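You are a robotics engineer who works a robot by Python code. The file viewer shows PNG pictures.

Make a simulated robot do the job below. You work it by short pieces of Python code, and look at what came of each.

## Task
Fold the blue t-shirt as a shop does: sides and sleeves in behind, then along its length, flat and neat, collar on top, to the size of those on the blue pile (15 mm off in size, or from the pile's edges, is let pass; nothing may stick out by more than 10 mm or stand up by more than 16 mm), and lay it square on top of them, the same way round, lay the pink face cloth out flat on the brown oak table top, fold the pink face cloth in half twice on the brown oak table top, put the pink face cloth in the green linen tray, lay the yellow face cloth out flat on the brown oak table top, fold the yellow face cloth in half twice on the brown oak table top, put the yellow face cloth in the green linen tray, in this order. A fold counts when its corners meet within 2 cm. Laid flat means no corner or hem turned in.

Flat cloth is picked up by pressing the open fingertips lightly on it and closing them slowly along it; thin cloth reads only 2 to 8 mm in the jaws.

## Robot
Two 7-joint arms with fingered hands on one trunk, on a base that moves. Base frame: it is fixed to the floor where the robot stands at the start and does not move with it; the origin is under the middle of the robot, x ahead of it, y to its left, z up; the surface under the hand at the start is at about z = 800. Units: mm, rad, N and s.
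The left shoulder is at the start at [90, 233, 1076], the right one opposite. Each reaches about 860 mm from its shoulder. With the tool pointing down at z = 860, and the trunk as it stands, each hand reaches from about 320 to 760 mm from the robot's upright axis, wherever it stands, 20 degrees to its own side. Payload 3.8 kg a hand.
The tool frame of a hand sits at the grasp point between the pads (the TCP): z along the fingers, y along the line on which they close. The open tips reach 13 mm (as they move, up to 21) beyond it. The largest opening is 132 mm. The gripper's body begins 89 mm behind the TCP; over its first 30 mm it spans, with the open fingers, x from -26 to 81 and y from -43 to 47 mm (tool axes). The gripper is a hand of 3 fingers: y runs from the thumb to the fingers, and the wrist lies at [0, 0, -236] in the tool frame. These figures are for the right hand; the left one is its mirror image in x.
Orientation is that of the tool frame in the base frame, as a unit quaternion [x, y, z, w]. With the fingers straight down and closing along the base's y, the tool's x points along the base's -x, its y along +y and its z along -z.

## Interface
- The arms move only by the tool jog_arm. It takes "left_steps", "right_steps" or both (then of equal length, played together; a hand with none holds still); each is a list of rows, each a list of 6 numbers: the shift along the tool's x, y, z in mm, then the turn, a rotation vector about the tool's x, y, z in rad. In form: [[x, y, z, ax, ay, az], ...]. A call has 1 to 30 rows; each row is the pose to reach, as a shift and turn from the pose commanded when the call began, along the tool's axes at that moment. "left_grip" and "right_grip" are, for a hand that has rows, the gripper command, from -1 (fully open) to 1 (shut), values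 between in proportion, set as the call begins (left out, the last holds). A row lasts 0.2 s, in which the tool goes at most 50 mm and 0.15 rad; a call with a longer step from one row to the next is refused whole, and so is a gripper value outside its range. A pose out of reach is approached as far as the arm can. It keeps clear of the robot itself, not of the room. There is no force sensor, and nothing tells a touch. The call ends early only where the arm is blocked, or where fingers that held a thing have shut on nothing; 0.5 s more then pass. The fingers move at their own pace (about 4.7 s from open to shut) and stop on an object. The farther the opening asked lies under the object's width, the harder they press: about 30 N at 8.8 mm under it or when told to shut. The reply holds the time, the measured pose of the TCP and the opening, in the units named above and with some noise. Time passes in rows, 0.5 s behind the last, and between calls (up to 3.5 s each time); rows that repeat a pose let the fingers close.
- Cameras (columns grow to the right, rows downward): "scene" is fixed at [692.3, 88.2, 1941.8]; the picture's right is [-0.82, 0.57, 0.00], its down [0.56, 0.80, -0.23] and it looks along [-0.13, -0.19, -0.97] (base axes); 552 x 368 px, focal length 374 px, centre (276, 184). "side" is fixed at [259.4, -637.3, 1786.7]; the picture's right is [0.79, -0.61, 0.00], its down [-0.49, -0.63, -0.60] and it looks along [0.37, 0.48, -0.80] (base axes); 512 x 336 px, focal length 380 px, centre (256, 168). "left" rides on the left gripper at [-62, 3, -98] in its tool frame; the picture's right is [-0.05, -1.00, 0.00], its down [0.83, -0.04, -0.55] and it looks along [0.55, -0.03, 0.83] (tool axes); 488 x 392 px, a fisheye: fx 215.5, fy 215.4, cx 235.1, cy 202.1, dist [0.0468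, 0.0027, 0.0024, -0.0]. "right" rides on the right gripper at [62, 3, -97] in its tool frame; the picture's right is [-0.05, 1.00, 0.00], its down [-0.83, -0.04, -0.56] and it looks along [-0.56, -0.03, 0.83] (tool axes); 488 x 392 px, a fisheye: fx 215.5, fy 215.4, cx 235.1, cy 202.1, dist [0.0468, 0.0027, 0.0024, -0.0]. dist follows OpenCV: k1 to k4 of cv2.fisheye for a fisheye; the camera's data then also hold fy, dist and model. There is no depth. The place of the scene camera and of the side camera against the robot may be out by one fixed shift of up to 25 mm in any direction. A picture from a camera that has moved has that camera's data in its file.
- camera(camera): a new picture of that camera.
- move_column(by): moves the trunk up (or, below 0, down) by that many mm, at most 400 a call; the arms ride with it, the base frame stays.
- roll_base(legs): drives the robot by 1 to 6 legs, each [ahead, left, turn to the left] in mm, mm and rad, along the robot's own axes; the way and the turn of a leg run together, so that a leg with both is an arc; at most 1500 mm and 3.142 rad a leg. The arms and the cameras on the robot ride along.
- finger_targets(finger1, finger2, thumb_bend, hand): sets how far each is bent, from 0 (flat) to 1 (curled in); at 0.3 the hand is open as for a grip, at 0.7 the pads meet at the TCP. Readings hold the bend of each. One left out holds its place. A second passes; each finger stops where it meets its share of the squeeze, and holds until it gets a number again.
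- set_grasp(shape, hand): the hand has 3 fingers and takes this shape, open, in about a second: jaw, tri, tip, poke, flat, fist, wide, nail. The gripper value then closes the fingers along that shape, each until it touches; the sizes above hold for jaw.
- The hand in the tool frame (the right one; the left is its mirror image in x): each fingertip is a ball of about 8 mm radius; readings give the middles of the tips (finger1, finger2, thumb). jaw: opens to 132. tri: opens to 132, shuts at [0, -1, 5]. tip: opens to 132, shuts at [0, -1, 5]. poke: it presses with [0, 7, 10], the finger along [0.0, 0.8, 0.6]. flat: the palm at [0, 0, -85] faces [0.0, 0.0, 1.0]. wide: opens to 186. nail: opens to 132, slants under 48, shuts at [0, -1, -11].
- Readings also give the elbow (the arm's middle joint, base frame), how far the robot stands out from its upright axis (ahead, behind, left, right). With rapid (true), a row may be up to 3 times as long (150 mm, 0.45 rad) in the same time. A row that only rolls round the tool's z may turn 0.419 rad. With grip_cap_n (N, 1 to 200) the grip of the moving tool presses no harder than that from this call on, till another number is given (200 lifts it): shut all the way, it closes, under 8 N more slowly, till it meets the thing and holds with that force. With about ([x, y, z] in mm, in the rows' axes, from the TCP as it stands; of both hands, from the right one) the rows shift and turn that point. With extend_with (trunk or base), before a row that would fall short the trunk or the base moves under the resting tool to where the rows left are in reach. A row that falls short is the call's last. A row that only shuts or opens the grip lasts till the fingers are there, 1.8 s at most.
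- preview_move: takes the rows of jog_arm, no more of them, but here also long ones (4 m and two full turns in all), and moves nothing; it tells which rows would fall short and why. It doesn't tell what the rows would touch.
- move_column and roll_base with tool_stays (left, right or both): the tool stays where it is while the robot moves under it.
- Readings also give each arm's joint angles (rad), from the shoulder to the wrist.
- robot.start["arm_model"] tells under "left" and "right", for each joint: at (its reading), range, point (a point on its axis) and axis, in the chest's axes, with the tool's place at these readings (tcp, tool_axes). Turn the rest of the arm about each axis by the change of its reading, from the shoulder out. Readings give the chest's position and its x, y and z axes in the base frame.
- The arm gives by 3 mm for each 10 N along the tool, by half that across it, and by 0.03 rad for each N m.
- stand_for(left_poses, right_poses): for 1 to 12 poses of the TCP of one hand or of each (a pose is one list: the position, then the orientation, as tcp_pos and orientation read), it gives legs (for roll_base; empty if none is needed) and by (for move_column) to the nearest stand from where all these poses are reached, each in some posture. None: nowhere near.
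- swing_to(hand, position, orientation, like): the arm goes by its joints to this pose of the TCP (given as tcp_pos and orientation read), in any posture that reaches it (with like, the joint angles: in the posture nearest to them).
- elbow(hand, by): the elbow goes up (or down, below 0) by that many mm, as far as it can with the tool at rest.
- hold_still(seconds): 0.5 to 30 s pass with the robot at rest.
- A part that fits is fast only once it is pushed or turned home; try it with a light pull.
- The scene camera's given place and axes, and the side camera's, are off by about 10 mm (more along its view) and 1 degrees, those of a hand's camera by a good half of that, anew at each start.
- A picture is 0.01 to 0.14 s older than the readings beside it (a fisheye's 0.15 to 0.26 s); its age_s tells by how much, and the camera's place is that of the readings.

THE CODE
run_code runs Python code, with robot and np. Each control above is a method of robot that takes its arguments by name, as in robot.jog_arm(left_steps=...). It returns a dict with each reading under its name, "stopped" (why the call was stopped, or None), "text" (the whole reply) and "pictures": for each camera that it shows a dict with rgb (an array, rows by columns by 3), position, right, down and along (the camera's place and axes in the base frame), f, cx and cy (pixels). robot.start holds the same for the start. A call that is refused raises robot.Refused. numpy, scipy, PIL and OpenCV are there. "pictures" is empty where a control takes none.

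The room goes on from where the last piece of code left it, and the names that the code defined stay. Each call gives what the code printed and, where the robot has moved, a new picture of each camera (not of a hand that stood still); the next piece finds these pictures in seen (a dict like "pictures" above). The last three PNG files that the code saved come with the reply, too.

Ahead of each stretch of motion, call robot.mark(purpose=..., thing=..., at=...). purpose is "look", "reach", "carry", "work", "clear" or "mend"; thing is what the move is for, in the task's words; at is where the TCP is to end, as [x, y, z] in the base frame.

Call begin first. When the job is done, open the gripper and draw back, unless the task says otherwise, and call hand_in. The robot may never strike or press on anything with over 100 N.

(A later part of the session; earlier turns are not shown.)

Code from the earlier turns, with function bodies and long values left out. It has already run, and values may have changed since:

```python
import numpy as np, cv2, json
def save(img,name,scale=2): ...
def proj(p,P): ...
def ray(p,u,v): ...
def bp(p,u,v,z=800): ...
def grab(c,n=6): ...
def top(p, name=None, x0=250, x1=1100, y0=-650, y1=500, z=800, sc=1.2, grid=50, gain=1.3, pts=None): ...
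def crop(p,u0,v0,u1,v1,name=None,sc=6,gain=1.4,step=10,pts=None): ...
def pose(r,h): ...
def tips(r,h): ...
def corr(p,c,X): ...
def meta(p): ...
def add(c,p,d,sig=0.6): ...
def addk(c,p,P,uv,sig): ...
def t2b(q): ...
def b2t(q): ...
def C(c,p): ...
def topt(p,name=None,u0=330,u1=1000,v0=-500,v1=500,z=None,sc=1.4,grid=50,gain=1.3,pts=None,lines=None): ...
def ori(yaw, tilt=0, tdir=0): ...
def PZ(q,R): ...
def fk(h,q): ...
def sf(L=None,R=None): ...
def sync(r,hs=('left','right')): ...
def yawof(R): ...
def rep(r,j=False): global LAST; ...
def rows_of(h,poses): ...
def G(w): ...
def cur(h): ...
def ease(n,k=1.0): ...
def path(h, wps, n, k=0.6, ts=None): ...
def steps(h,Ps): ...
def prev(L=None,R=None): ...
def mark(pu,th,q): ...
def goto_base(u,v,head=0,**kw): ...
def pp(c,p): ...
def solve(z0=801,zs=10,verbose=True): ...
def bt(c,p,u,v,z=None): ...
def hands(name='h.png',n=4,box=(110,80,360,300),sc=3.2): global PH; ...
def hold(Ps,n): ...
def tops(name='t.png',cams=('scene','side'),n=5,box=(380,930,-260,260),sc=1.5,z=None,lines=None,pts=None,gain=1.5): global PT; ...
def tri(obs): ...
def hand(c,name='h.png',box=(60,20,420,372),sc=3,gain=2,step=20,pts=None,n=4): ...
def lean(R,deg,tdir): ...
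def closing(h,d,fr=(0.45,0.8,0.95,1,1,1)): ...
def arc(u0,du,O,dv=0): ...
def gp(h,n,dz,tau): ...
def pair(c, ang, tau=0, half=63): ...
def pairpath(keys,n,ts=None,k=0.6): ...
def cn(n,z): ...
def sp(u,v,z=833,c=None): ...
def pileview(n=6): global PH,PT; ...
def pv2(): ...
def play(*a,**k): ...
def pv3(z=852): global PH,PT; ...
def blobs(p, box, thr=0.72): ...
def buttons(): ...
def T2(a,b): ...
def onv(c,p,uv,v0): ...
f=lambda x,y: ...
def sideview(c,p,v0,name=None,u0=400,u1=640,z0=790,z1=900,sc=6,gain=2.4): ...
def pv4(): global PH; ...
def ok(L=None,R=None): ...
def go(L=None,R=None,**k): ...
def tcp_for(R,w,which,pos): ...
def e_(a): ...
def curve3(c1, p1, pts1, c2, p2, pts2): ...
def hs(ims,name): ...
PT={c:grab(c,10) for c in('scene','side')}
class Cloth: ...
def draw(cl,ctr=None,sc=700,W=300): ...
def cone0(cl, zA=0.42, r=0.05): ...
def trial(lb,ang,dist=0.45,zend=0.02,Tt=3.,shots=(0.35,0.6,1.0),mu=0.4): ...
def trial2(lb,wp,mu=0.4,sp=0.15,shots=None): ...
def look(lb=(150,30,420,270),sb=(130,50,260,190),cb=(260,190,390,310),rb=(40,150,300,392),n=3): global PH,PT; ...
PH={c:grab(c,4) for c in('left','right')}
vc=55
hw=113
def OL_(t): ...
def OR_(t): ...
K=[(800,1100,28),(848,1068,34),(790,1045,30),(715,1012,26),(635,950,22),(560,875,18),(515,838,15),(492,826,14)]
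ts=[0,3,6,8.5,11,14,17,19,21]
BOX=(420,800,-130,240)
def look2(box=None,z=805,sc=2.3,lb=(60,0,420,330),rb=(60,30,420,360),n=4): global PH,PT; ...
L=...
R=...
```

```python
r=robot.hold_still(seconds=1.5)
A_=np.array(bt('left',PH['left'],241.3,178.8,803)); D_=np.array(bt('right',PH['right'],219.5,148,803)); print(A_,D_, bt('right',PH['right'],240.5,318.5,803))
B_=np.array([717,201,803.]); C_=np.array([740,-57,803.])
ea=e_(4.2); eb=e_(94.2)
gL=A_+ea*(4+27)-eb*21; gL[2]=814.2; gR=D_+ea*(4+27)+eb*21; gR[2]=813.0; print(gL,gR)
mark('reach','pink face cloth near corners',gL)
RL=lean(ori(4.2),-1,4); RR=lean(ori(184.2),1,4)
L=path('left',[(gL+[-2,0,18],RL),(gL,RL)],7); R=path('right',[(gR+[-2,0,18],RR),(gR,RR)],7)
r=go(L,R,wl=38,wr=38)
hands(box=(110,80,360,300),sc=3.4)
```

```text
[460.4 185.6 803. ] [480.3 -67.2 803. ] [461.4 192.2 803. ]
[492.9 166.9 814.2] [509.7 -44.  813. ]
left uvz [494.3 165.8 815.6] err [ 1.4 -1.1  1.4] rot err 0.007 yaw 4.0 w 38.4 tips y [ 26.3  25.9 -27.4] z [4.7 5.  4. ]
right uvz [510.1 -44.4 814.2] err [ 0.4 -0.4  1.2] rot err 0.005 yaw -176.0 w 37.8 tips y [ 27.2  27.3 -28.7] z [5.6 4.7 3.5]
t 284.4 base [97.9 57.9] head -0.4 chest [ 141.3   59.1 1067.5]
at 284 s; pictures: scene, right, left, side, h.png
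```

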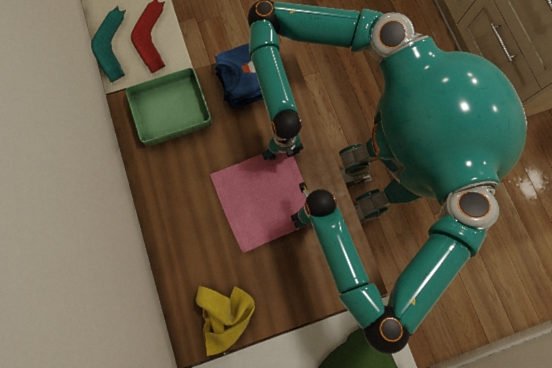

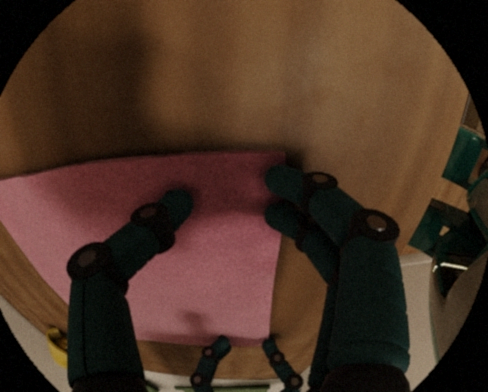

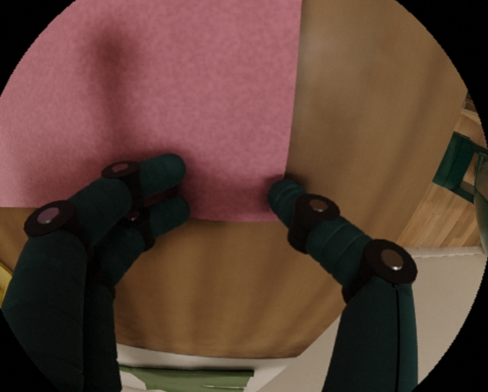

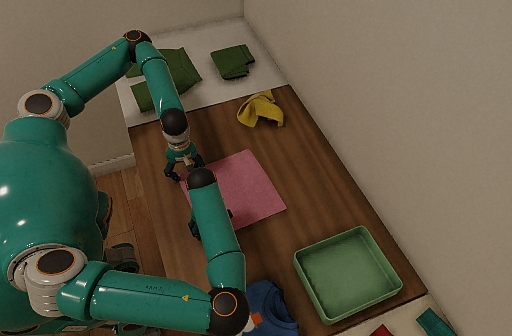

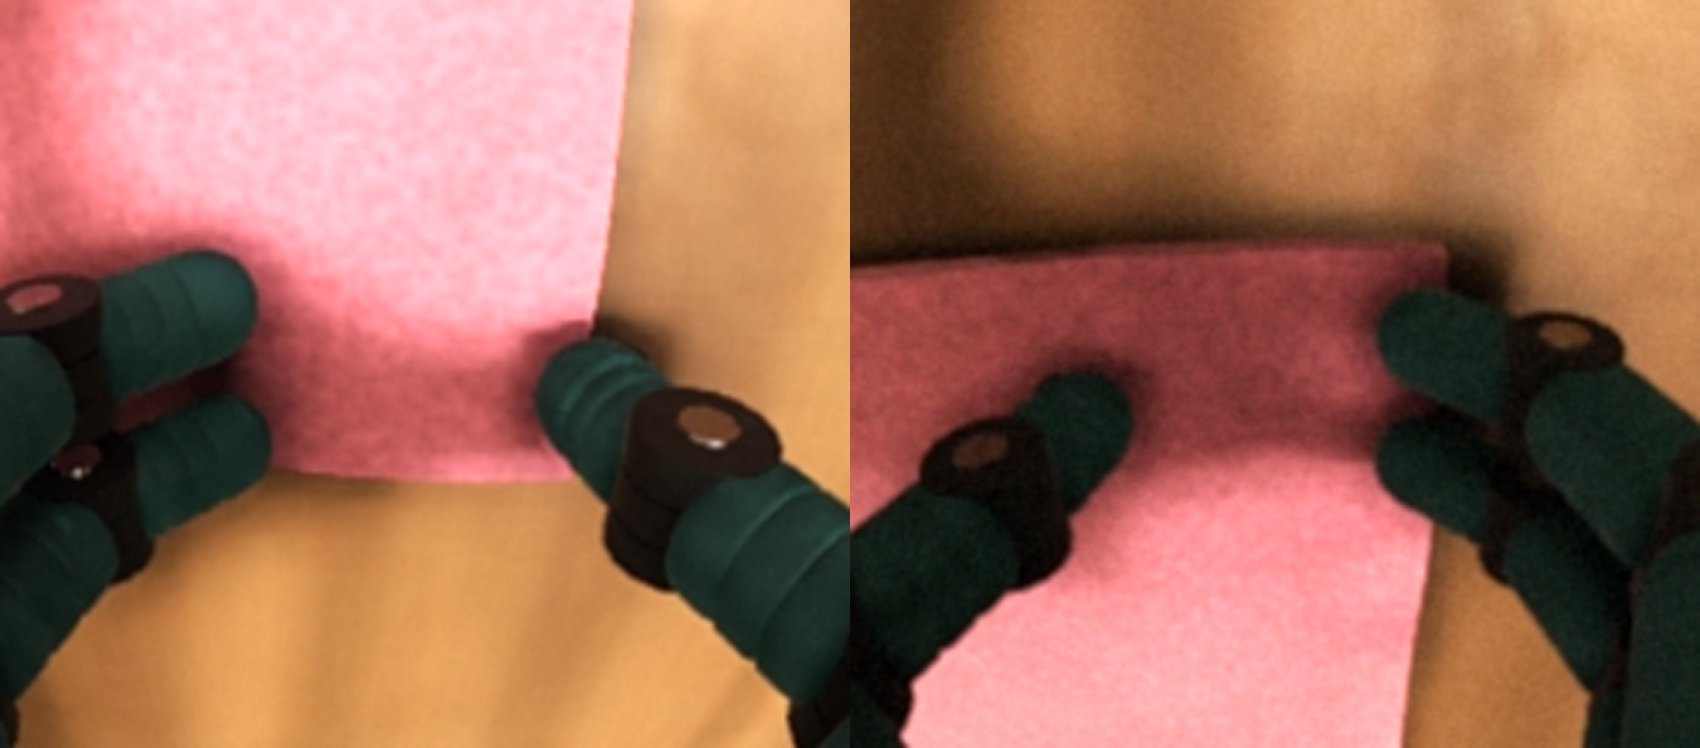

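```python
mark('work','pink face cloth first fold',(512,168,840))
fr=(0.25,0.5,0.72,0.9,1,1,1,1)
L=closing('left',18*ea,fr=fr); R=closing('right',18*ea,fr=fr)
r=go(L,R,wl=0,wr=0,grip_cap_n=12)
hands('a.png',box=(110,80,360,300),sc=3.4)
pL,pR=cur('left')[0],cur('right')[0]
L=path('left',[(pL+[0,0,26],None)],3); R=path('right',[(pR+[0,0,27],None)],3)
r=go(L,R)
look2()
```

```text
left uvz [512.1 166.7 816.7] err [ 1.3 -1.5  2.5] rot err 0.004 yaw 4.0 w 0.0 tips y [ 8.2  6.7 -9.7] z [6.  6.2 5.5]
right uvz [528.2 -42.6 814.9] err [0.5 0.  1.9] rot err 0.007 yaw -176.0 w 2.1 tips y [ 10.8  11.3 -10.1] z [4.2 6.3 4.6]
t 286.5 base [97.9 57.9] head -0.4 chest [ 141.1   59.  1067.5]
left uvz [511.8 167.1 839.8] err [ 1.  -1.1 -0.4] rot err 0.006 yaw 3.9 w 0.0 tips y [ 8.2  6.7 -9.1] z [6.  6.2 5.2]
right uvz [528.5 -43.  839.9] err [ 0.9 -0.3 -0.1] rot err 0.005 yaw -176.0 w 2.7 tips y [10.2 10.  -6.9] z [5.  4.4 2.9]
t 287.7 base [97.9 57.9] head -0.4 chest [ 141.5   58.9 1068.4]
at 288 s; pictures: scene, right, left, side, a.png, h.png, t.png
```

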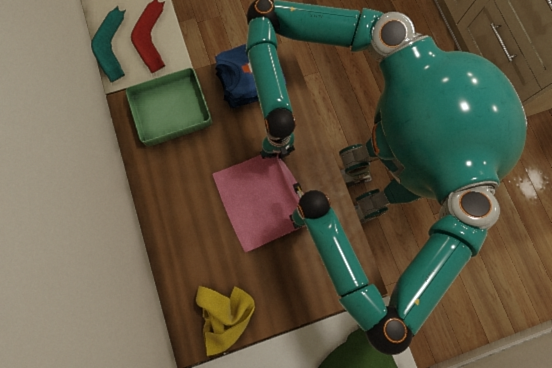

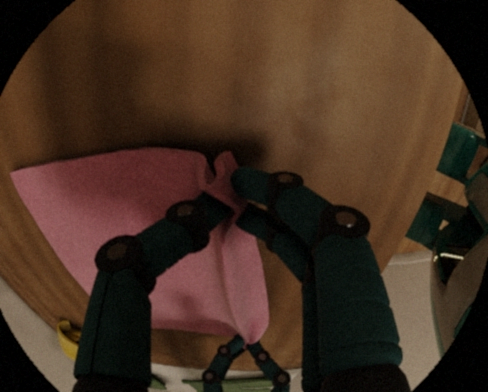

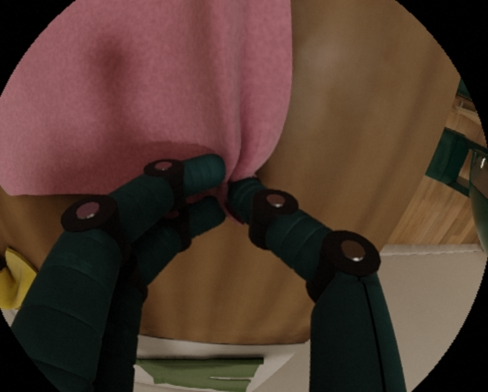

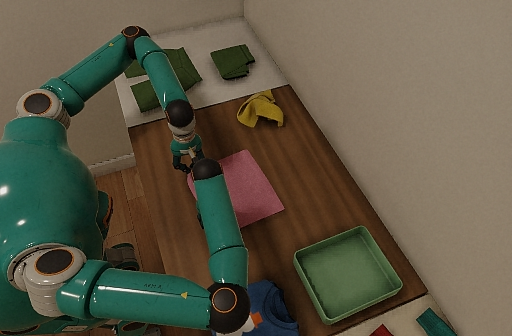

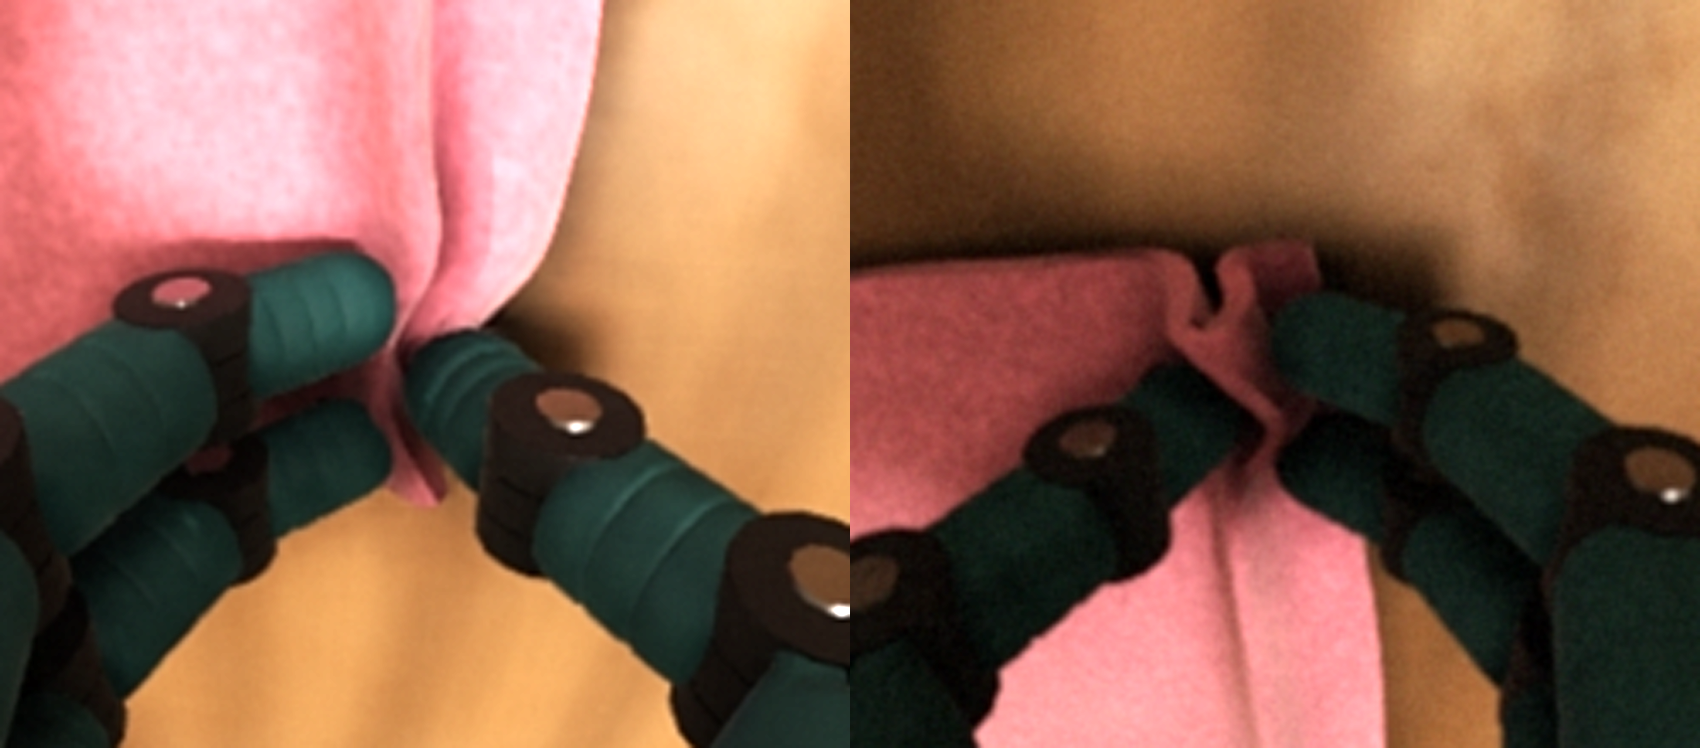

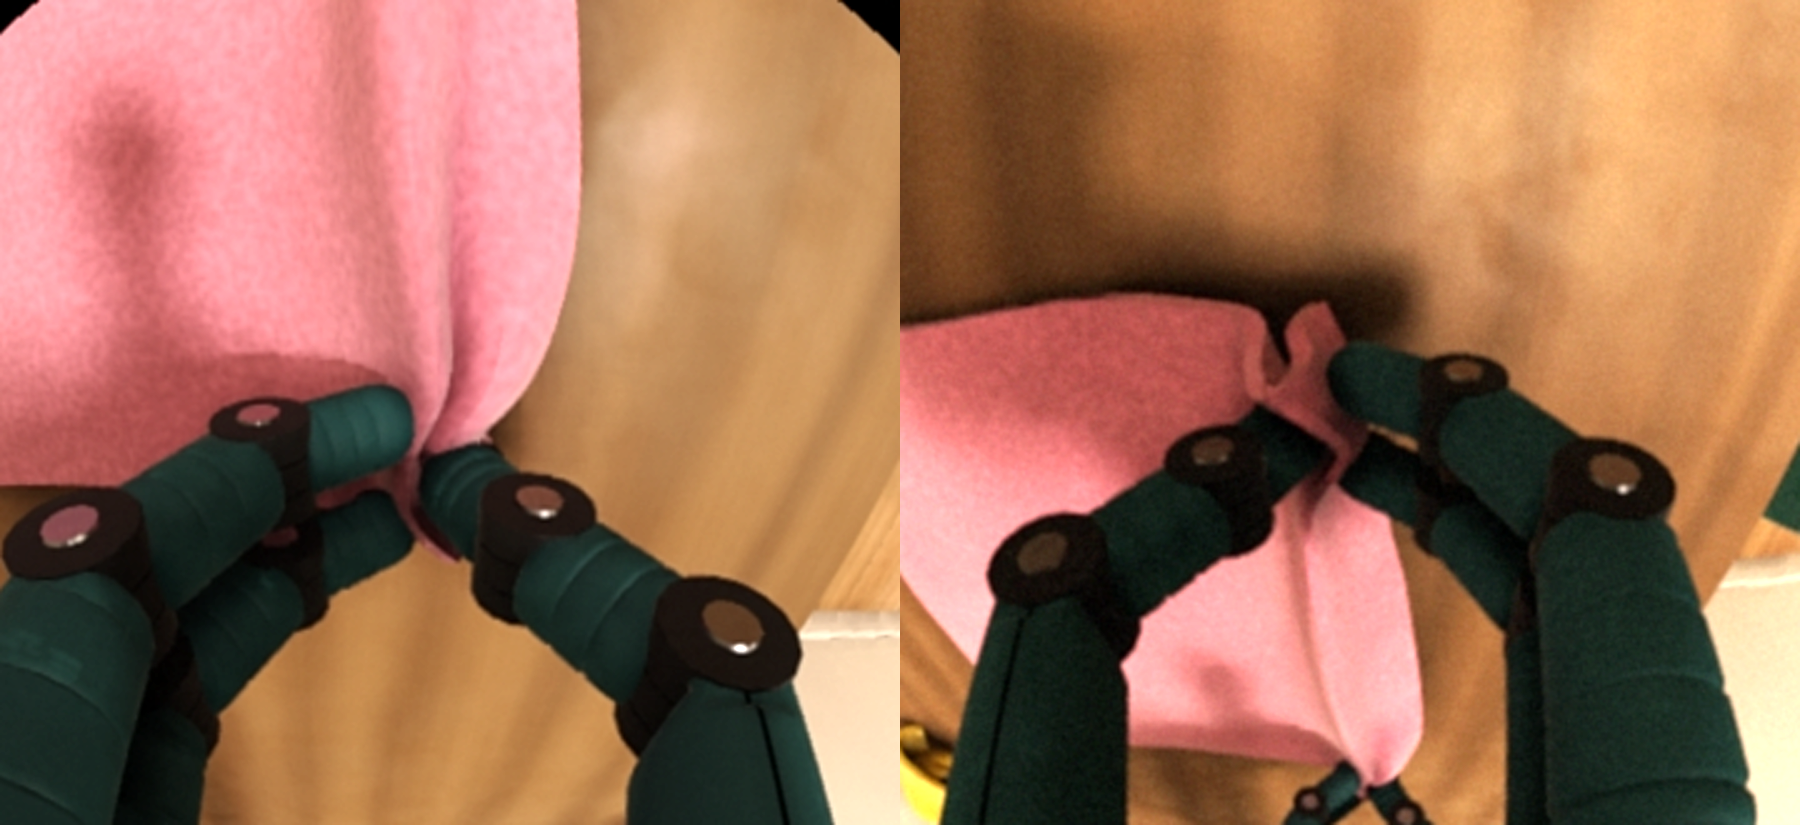

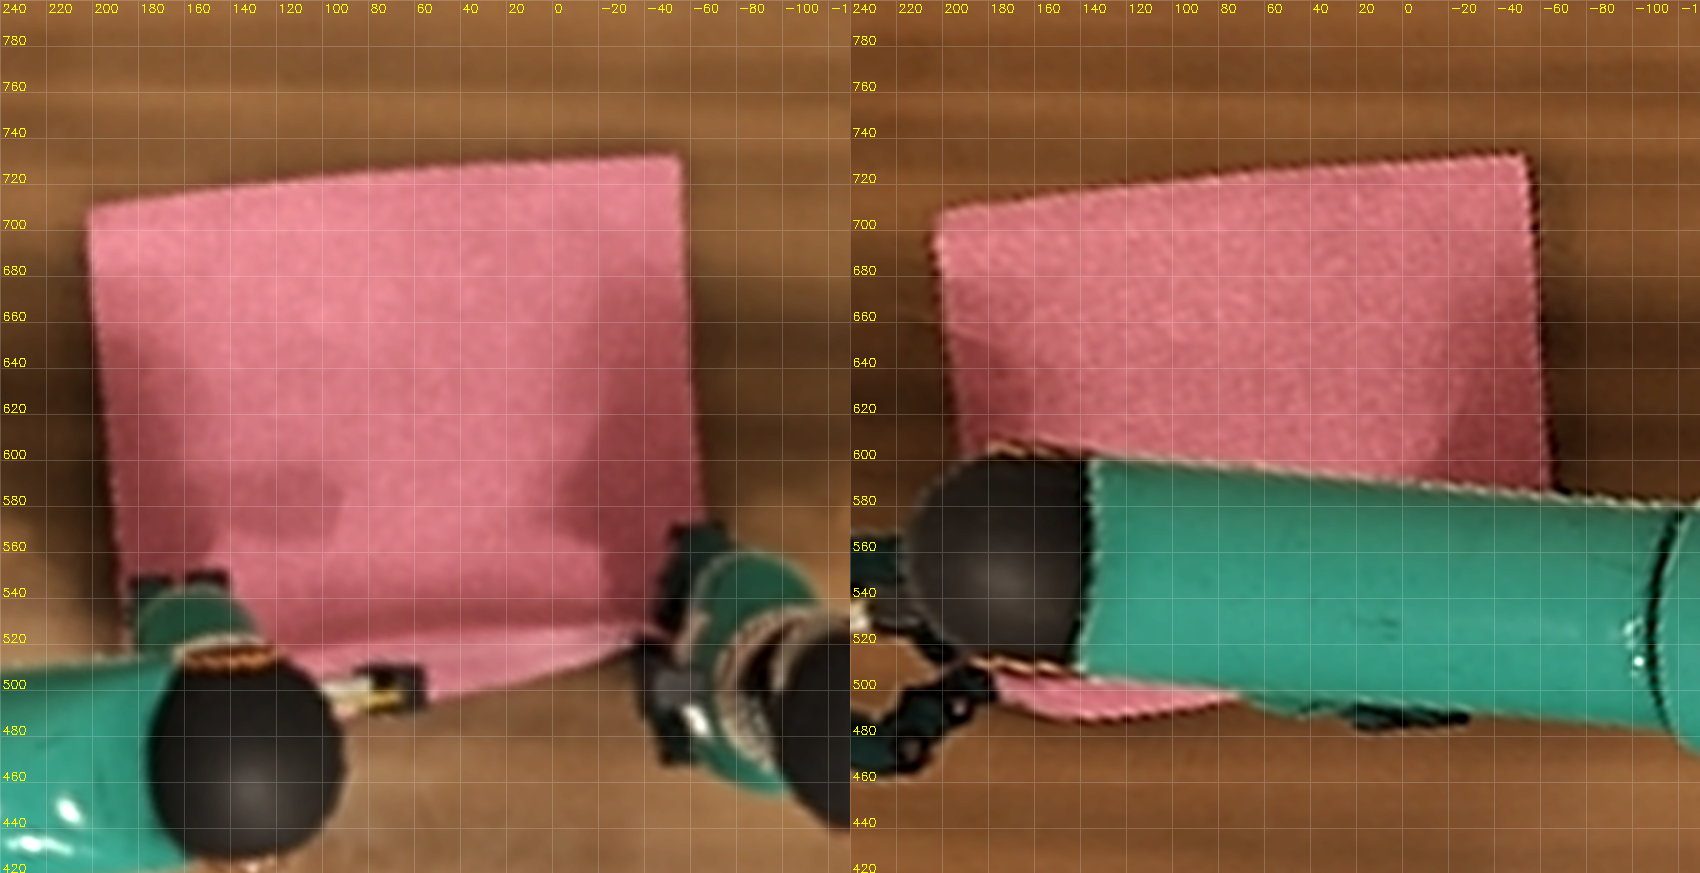

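```python
B_=np.array([710,201.5,0]); C_=np.array([733,-56,0]); ea=e_(4.6); eb=e_(94.6)
pL,pR=cur('left')[0],cur('right')[0]
fL=B_-50*ea-23.5*eb; fR=C_-50*ea+23.5*eb; print(fL,fR)
def foldpath(h,p,f,R0,tdir,zs=(866,878,862,826),fs=(0.25,0.55,0.82,1),tl=(3,8,13,15),n=14):
    return path(h,[(np.r_[(p+(f-p)*a)[:2],z],lean(R0,t,tdir)) for a,z,t in zip(fs,zs,tl)],n)
mark('work','pink face cloth first fold',np.r_[fL[:2],826])
L=foldpath('left',pL,fL,RL,184.6); R=foldpath('right',pR,fR,RR,184.6)
r=go(L,R)
look2()
```

```text
[662.  174.1   0. ] [681.3 -36.6   0. ]
left uvz [663.1 173.2 825.2] err [ 1.1 -0.9 -0.8] rot err 0.001 yaw 4.2 w 0.0 tips y [ 7.7  6.7 -9.1] z [6.3 6.2 5.2]
right uvz [682.4 -37.4 825.6] err [ 1.2 -0.8 -0.4] rot err 0.007 yaw -176.0 w 2.3 tips y [10.2  9.9 -6.9] z [5.  6.1 2.9]
t 290.9 base [98. 58.] head -0.4 chest [ 141.1   58.9 1069.6]
at 291 s; pictures: scene, right, left, side, h.png, t.png
```

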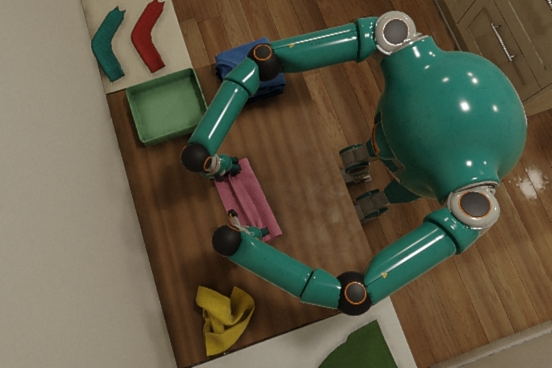

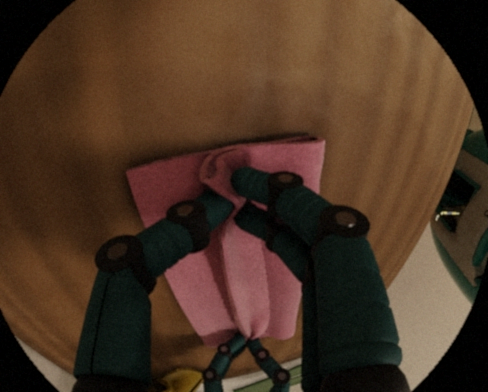

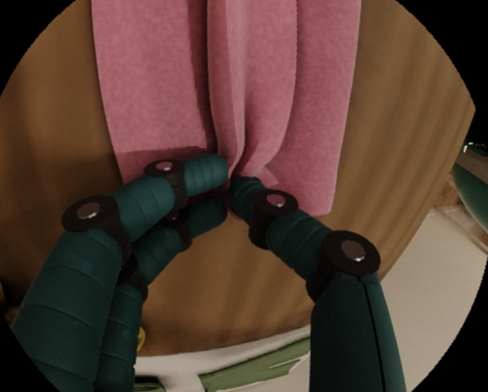

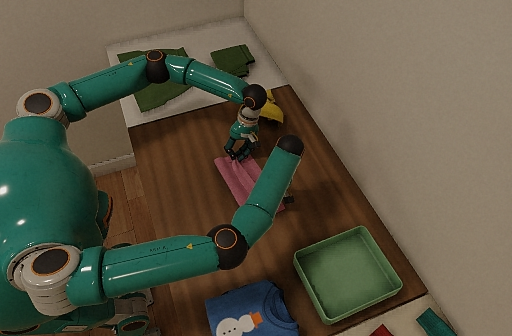

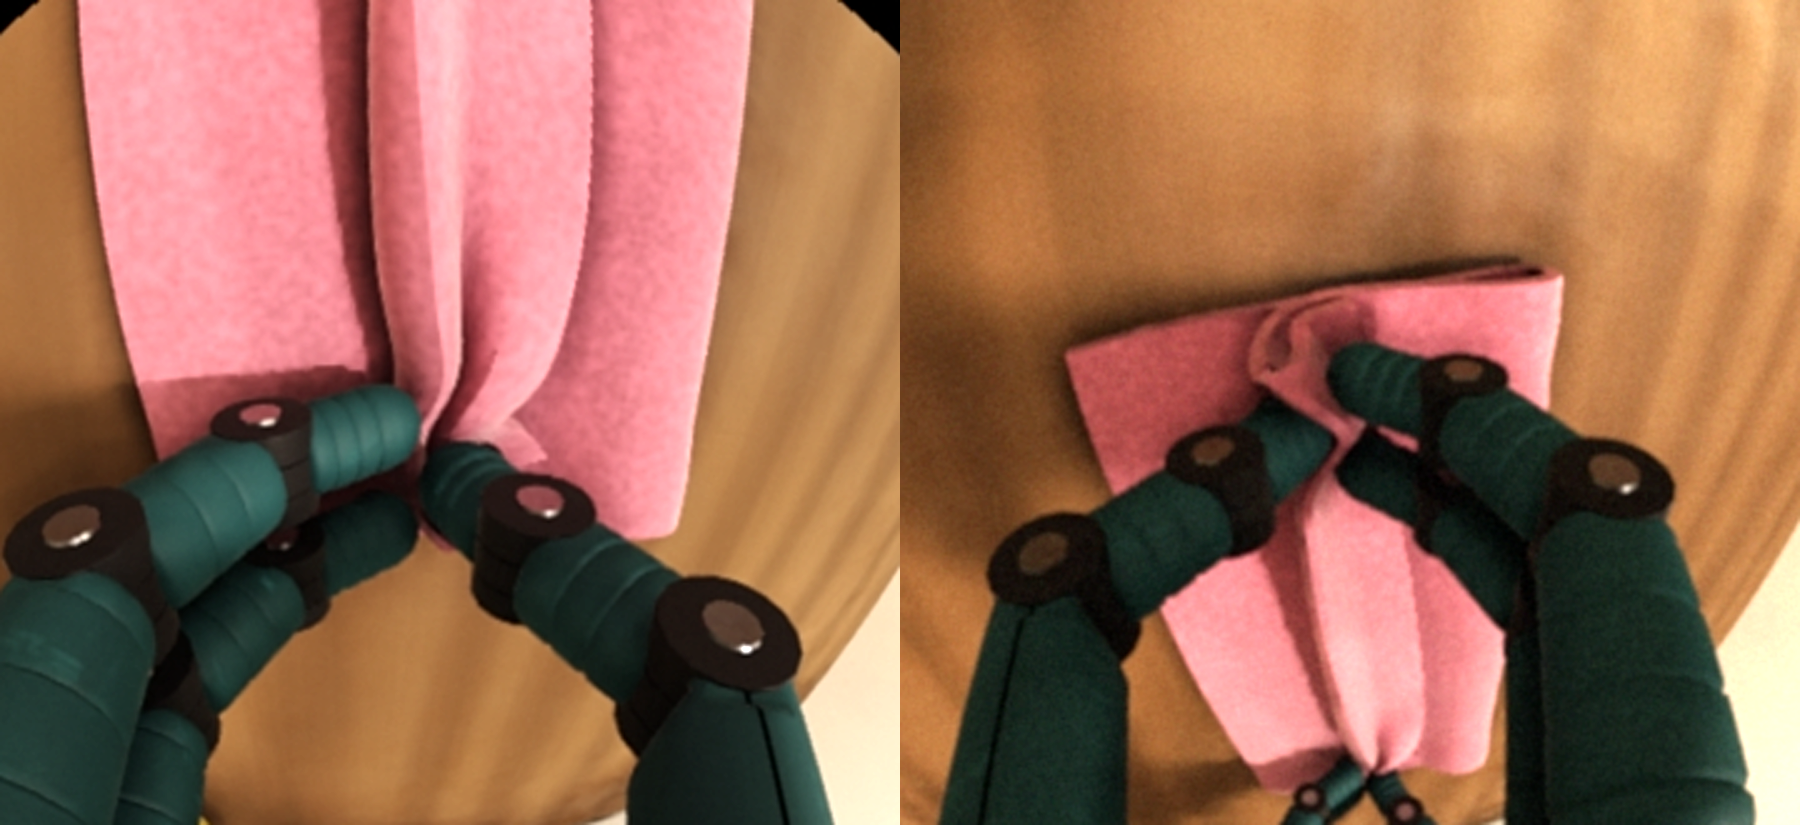

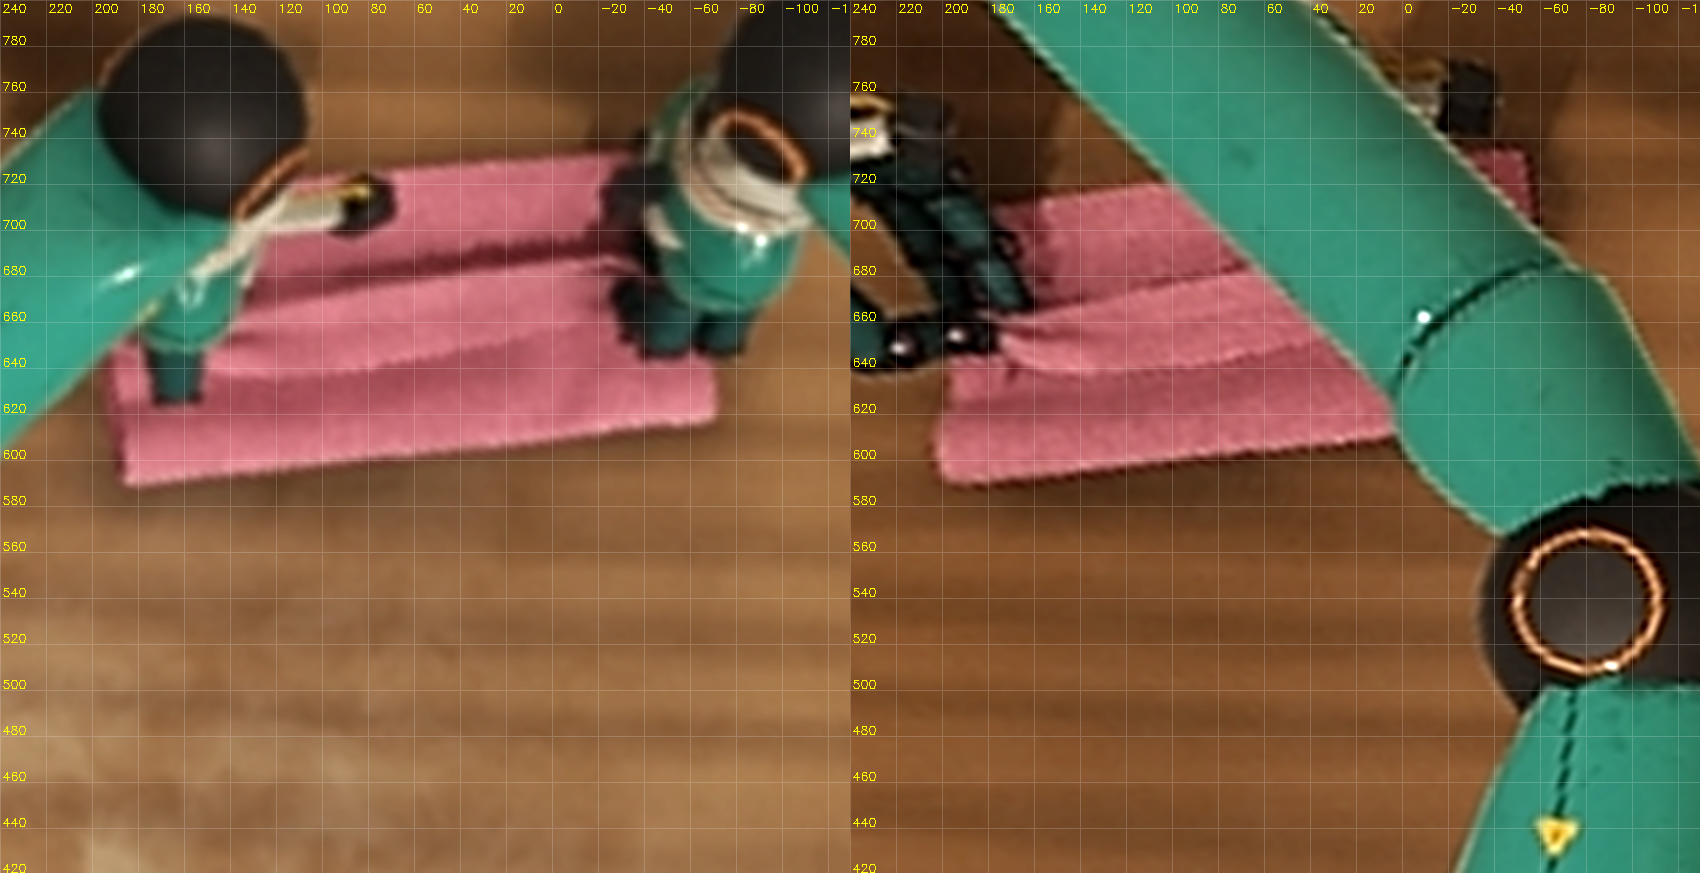

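```python
pL,RL1=cur('left'); pR,RR1=cur('right')
L=path('left',[(pL-4*ea+[0,0,-1],None)],3); R=path('right',[(pR-11*ea+[0,0,-1],None)],3)
r=go(L,R,quiet=True)
mark('clear','pink face cloth',pL+[10,0,60])
pL,pR=cur('left')[0],cur('right')[0]
L=path('left',[(pL+6*ea+[0,0,1],RL1),(pL+10*ea+[0,0,20],RL1),(pL+12*ea+[0,0,62],RL)],10,ts=[0,3.5,6.5,10],k=0.3)
R=path('right',[(pR+6*ea+[0,0,1],RR1),(pR+10*ea+[0,0,20],RR1),(pR+12*ea+[0,0,62],RR)],10,ts=[0,3.5,6.5,10],k=0.3)
r=go(L,R,wl=42,wr=42)
look2()
```

```text
left uvz [671.  174.  886.8] err [ 1.  -0.7 -0.2] rot err 0.004 yaw 4.1 w 42.2 tips y [ 29.2  29.1 -29.6] z [5.2 4.9 3.9]
right uvz [682.6 -37.2 886.1] err [ 0.3 -0.7 -0.9] rot err 0.004 yaw -175.9 w 42.4 tips y [ 28.8  29.  -30.4] z [4.8 4.6 3.6]
t 294.3 base [97.9 57.9] head -0.4 chest [ 141.7   59.  1067.4]
at 294 s; pictures: scene, right, left, side, h.png, t.png
```

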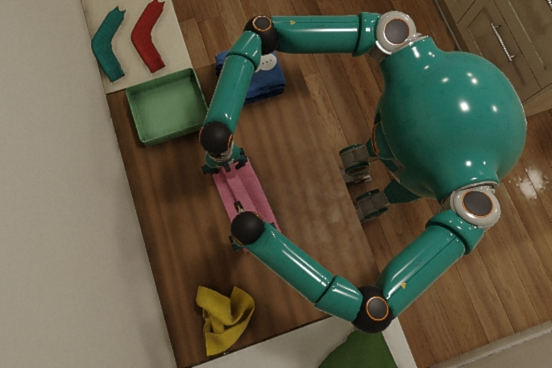

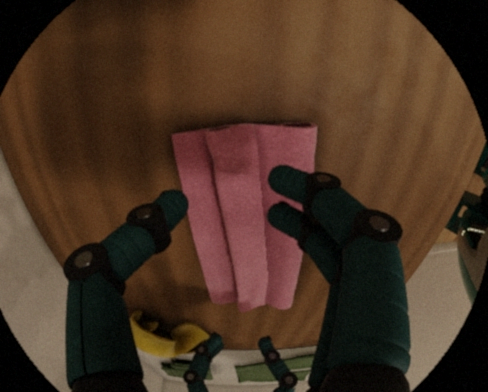

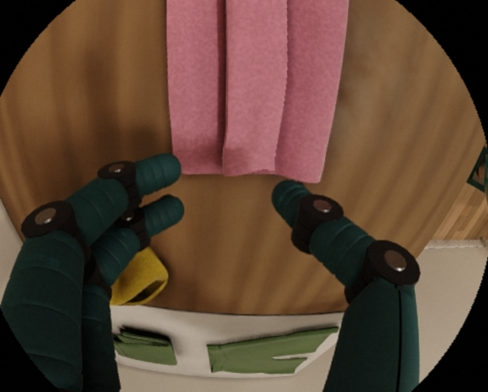

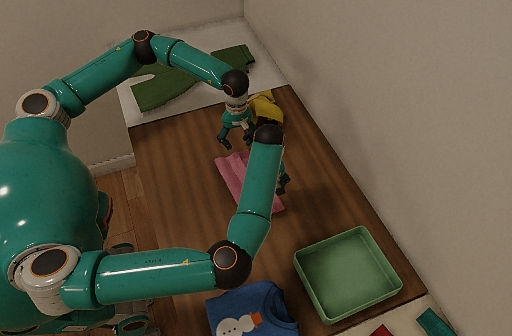

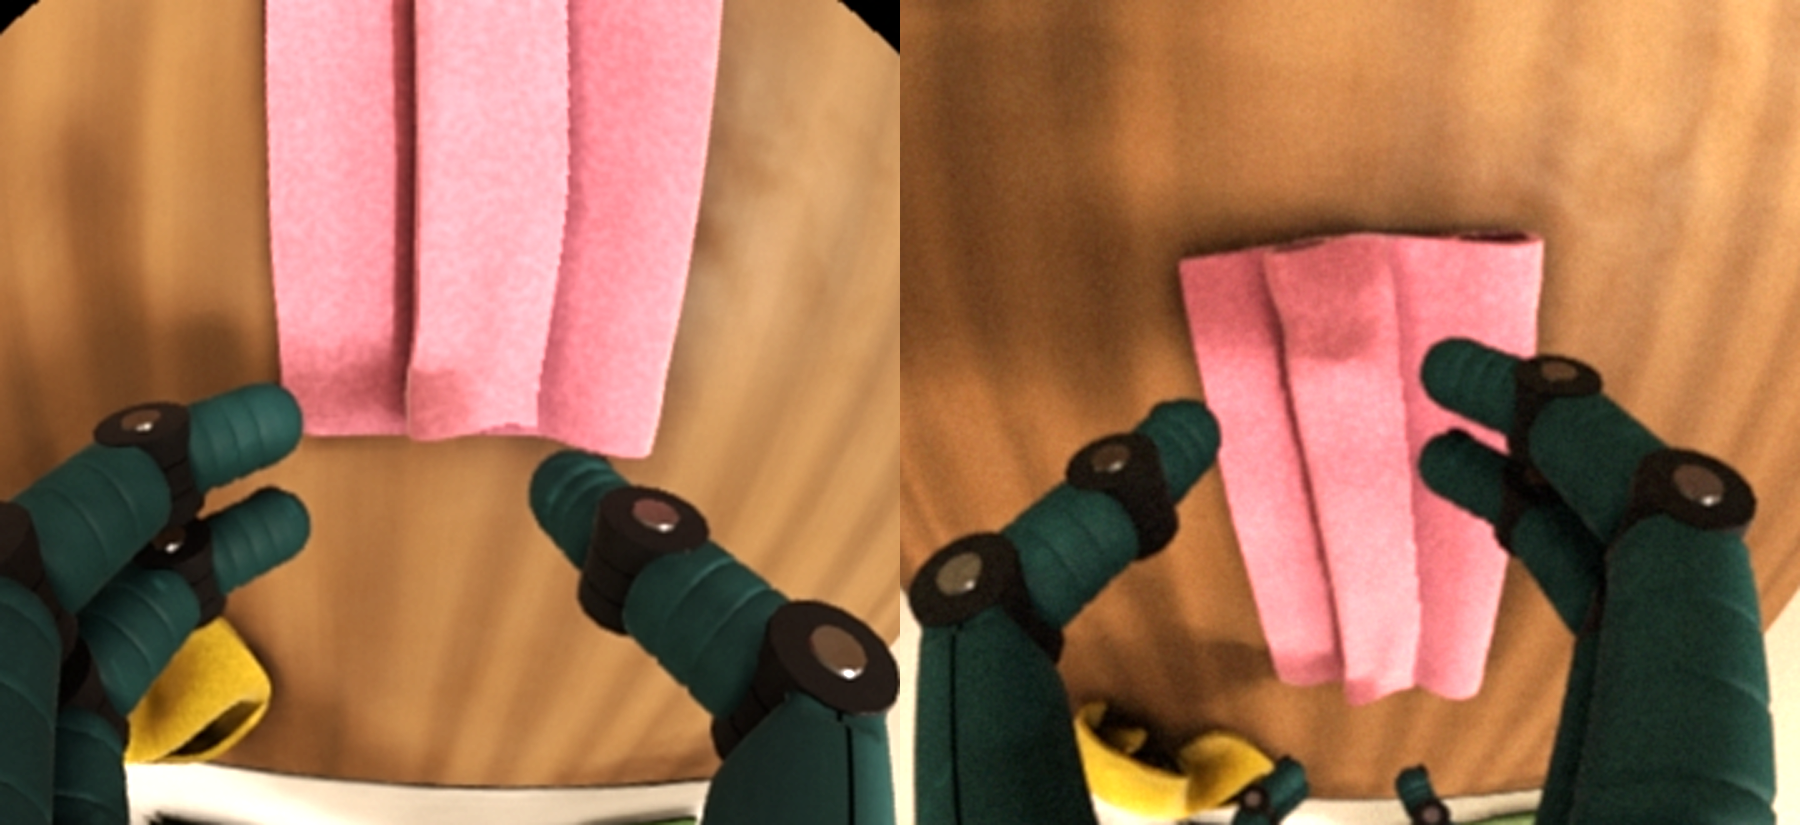

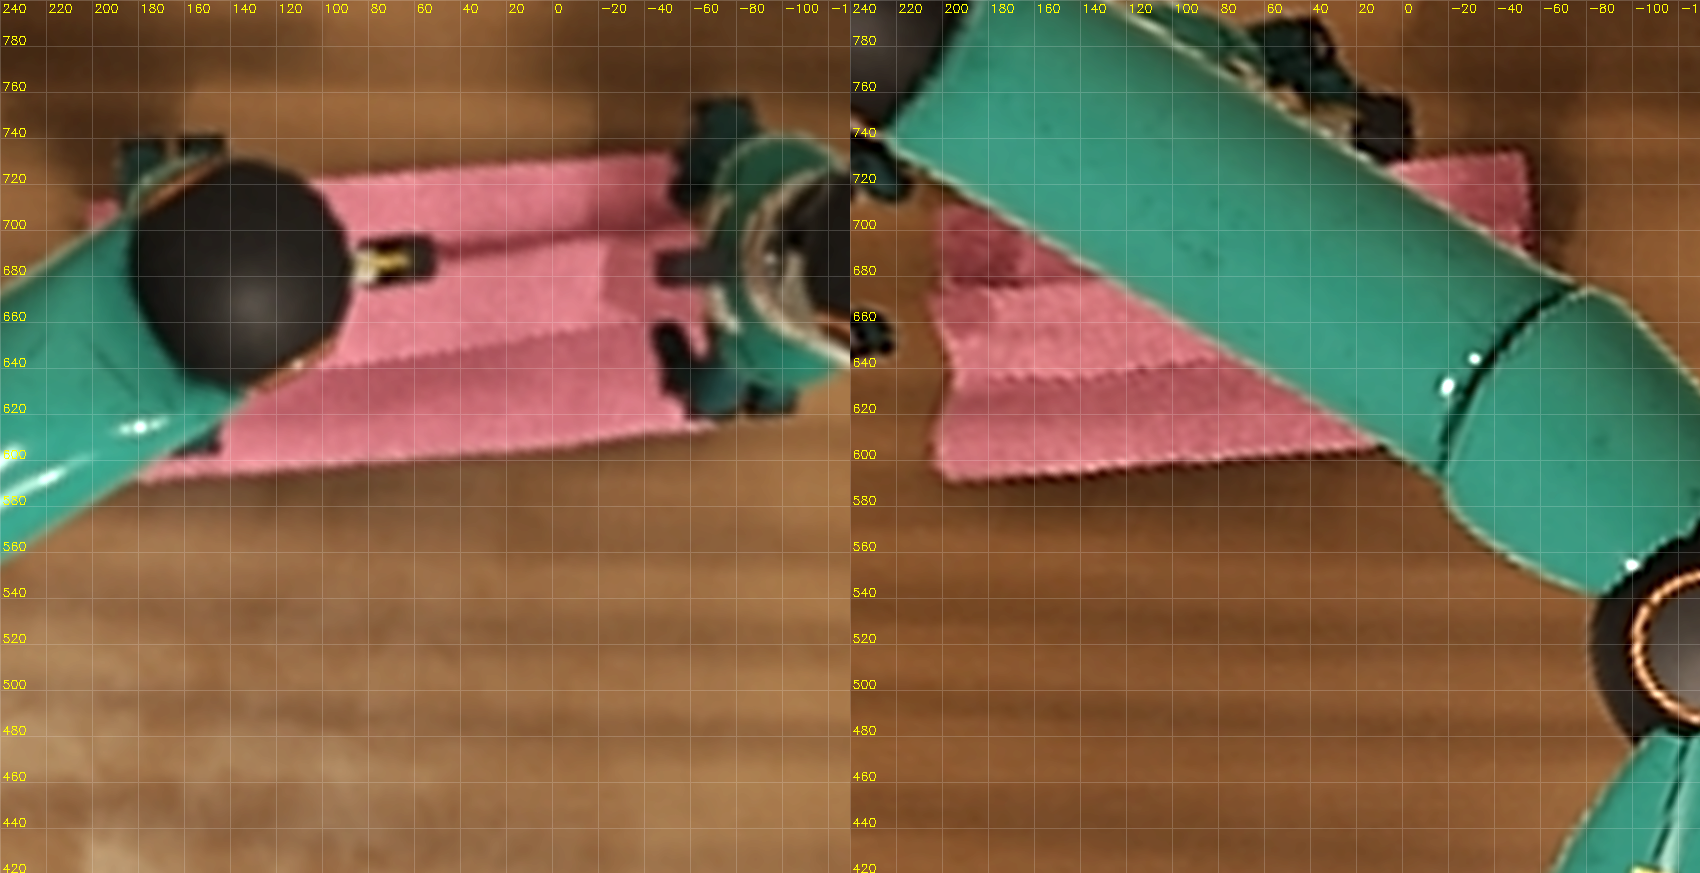

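```python
mark('work','pink face cloth hem',(730,150,832))
def brush(h,p,R0,dz):
    p=np.array(p,float)
    a=path(h,[(p+[0,0,862]-6*ea,R0),(p+[0,0,829+dz],R0)],8)
    b=path(a[-1],[(p+14*ea+[0,0,826+dz],R0),(p+75*ea+[0,0,825+dz],R0),(p+100*ea+[0,0,826+dz],R0),(p+112*ea+[0,0,850],R0)],12,k=0.3)
    return a,b
aL,bL=brush('left',(619,150,0),RL,0); aR,bR=brush('right',(636,-18,0),RR,-1)
r=go(aL,aR,wl=8,wr=8)
hands('a.png',box=(110,60,360,300),sc=3.4)
```

```text
left uvz [619.6 149.7 828.2] err [ 0.6 -0.3 -0.8] rot err 0.005 yaw 4.0 w 7.4 tips y [ 11.6  12.  -12.1] z [6.  5.4 4.4]
right uvz [637.4 -19.  827.5] err [ 1.4 -1.  -0.5] rot err 0.004 yaw -175.9 w 8.2 tips y [ 11.9  12.4 -13. ] z [5.5 6.1 4.1]
t 296.4 base [97.9 57.9] head -0.4 chest [ 141.8   58.9 1067.4]
at 296 s; pictures: scene, right, left, side, a.png
```

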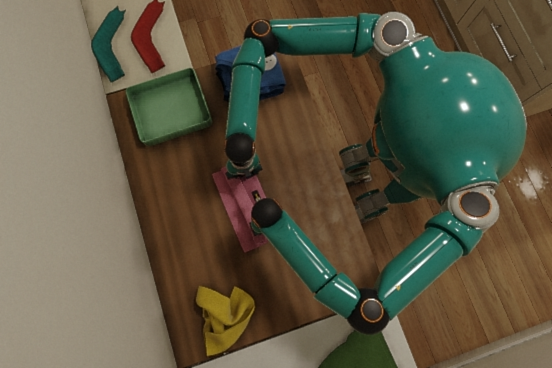

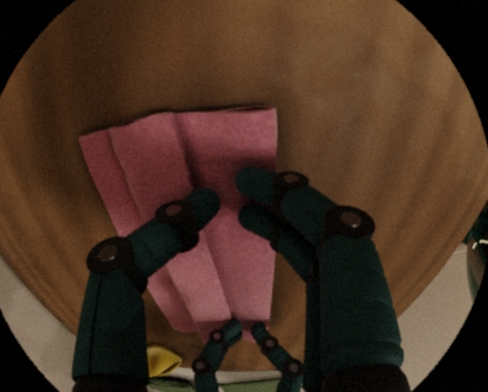

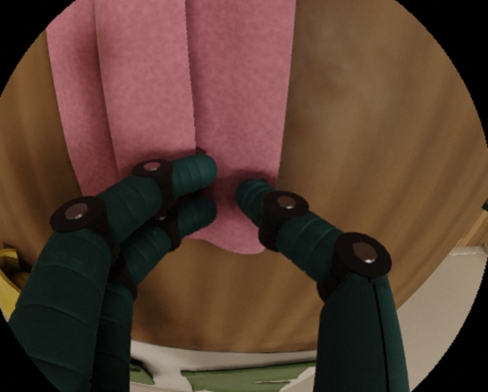

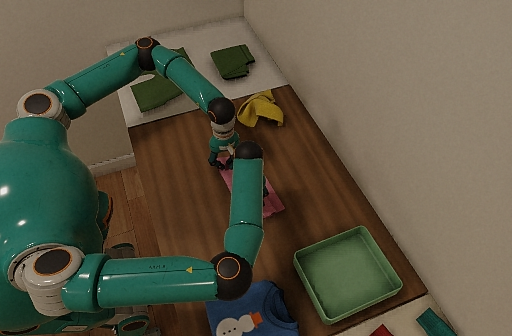

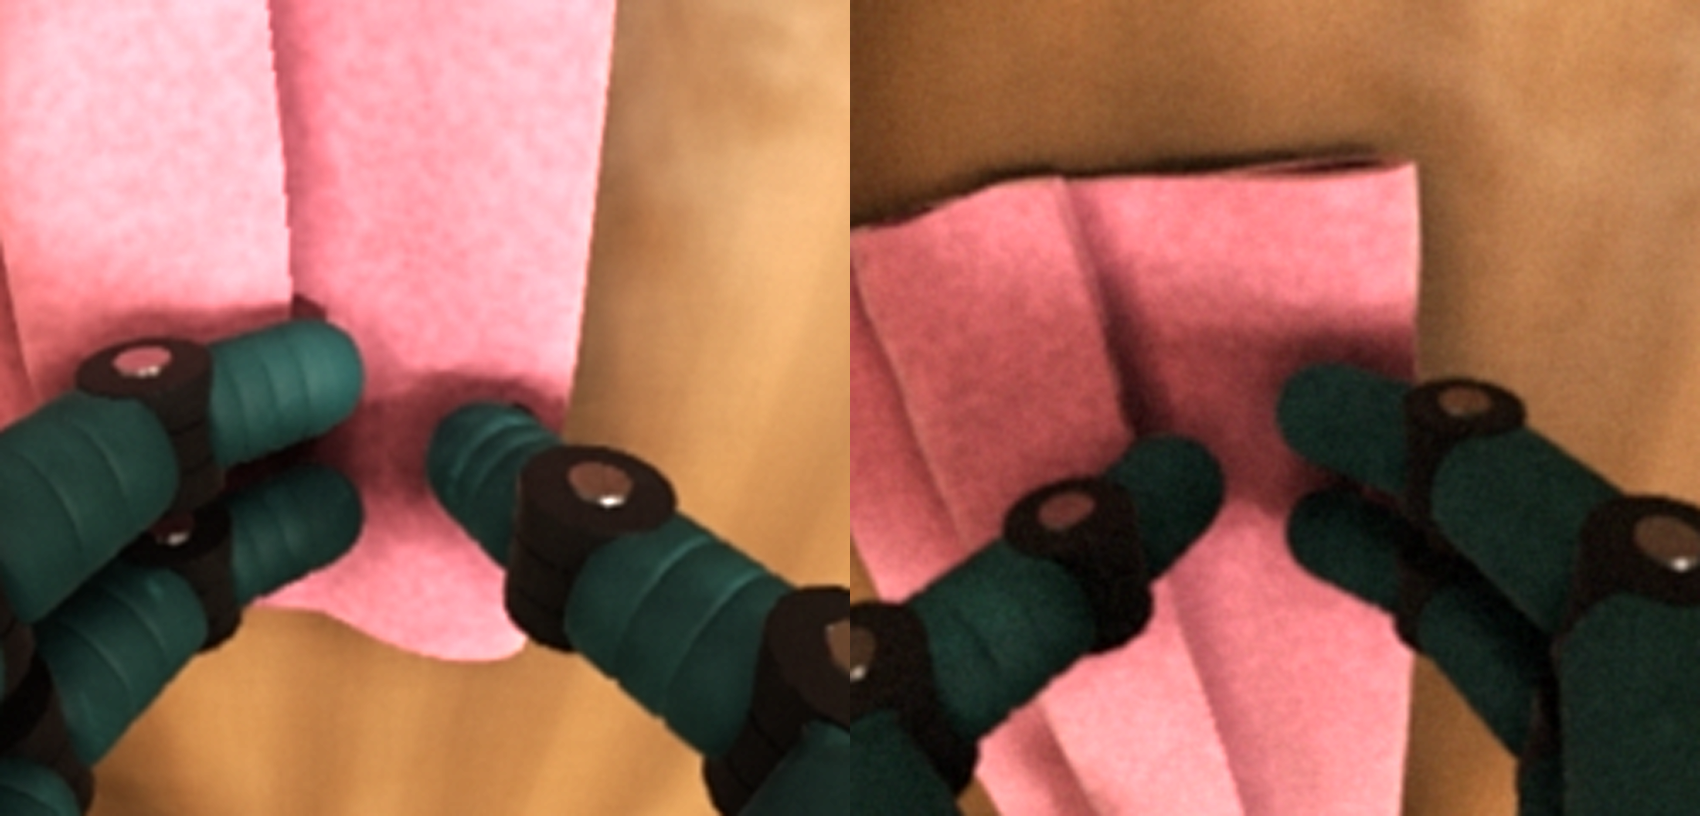

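```python
r=go(bL[:6],bR[:6])
look2()
```

```text
left uvz [682.9 154.5 824.8] err [ 0.9 -0.6 -0.2] rot err 0.004 yaw 4.0 w 7.2 tips y [ 11.6  12.  -12.1] z [4.8 5.4 4.4]
right uvz [700.3 -13.2 823.8] err [ 0.8 -0.4 -0.2] rot err 0.002 yaw -175.9 w 8.0 tips y [ 11.9  12.4 -13. ] z [5.5 6.1 4.1]
t 298.1 base [98. 58.] head -0.4 chest [ 141.7   59.  1067.4]
at 298 s; pictures: scene, right, left, side, h.png, t.png
```

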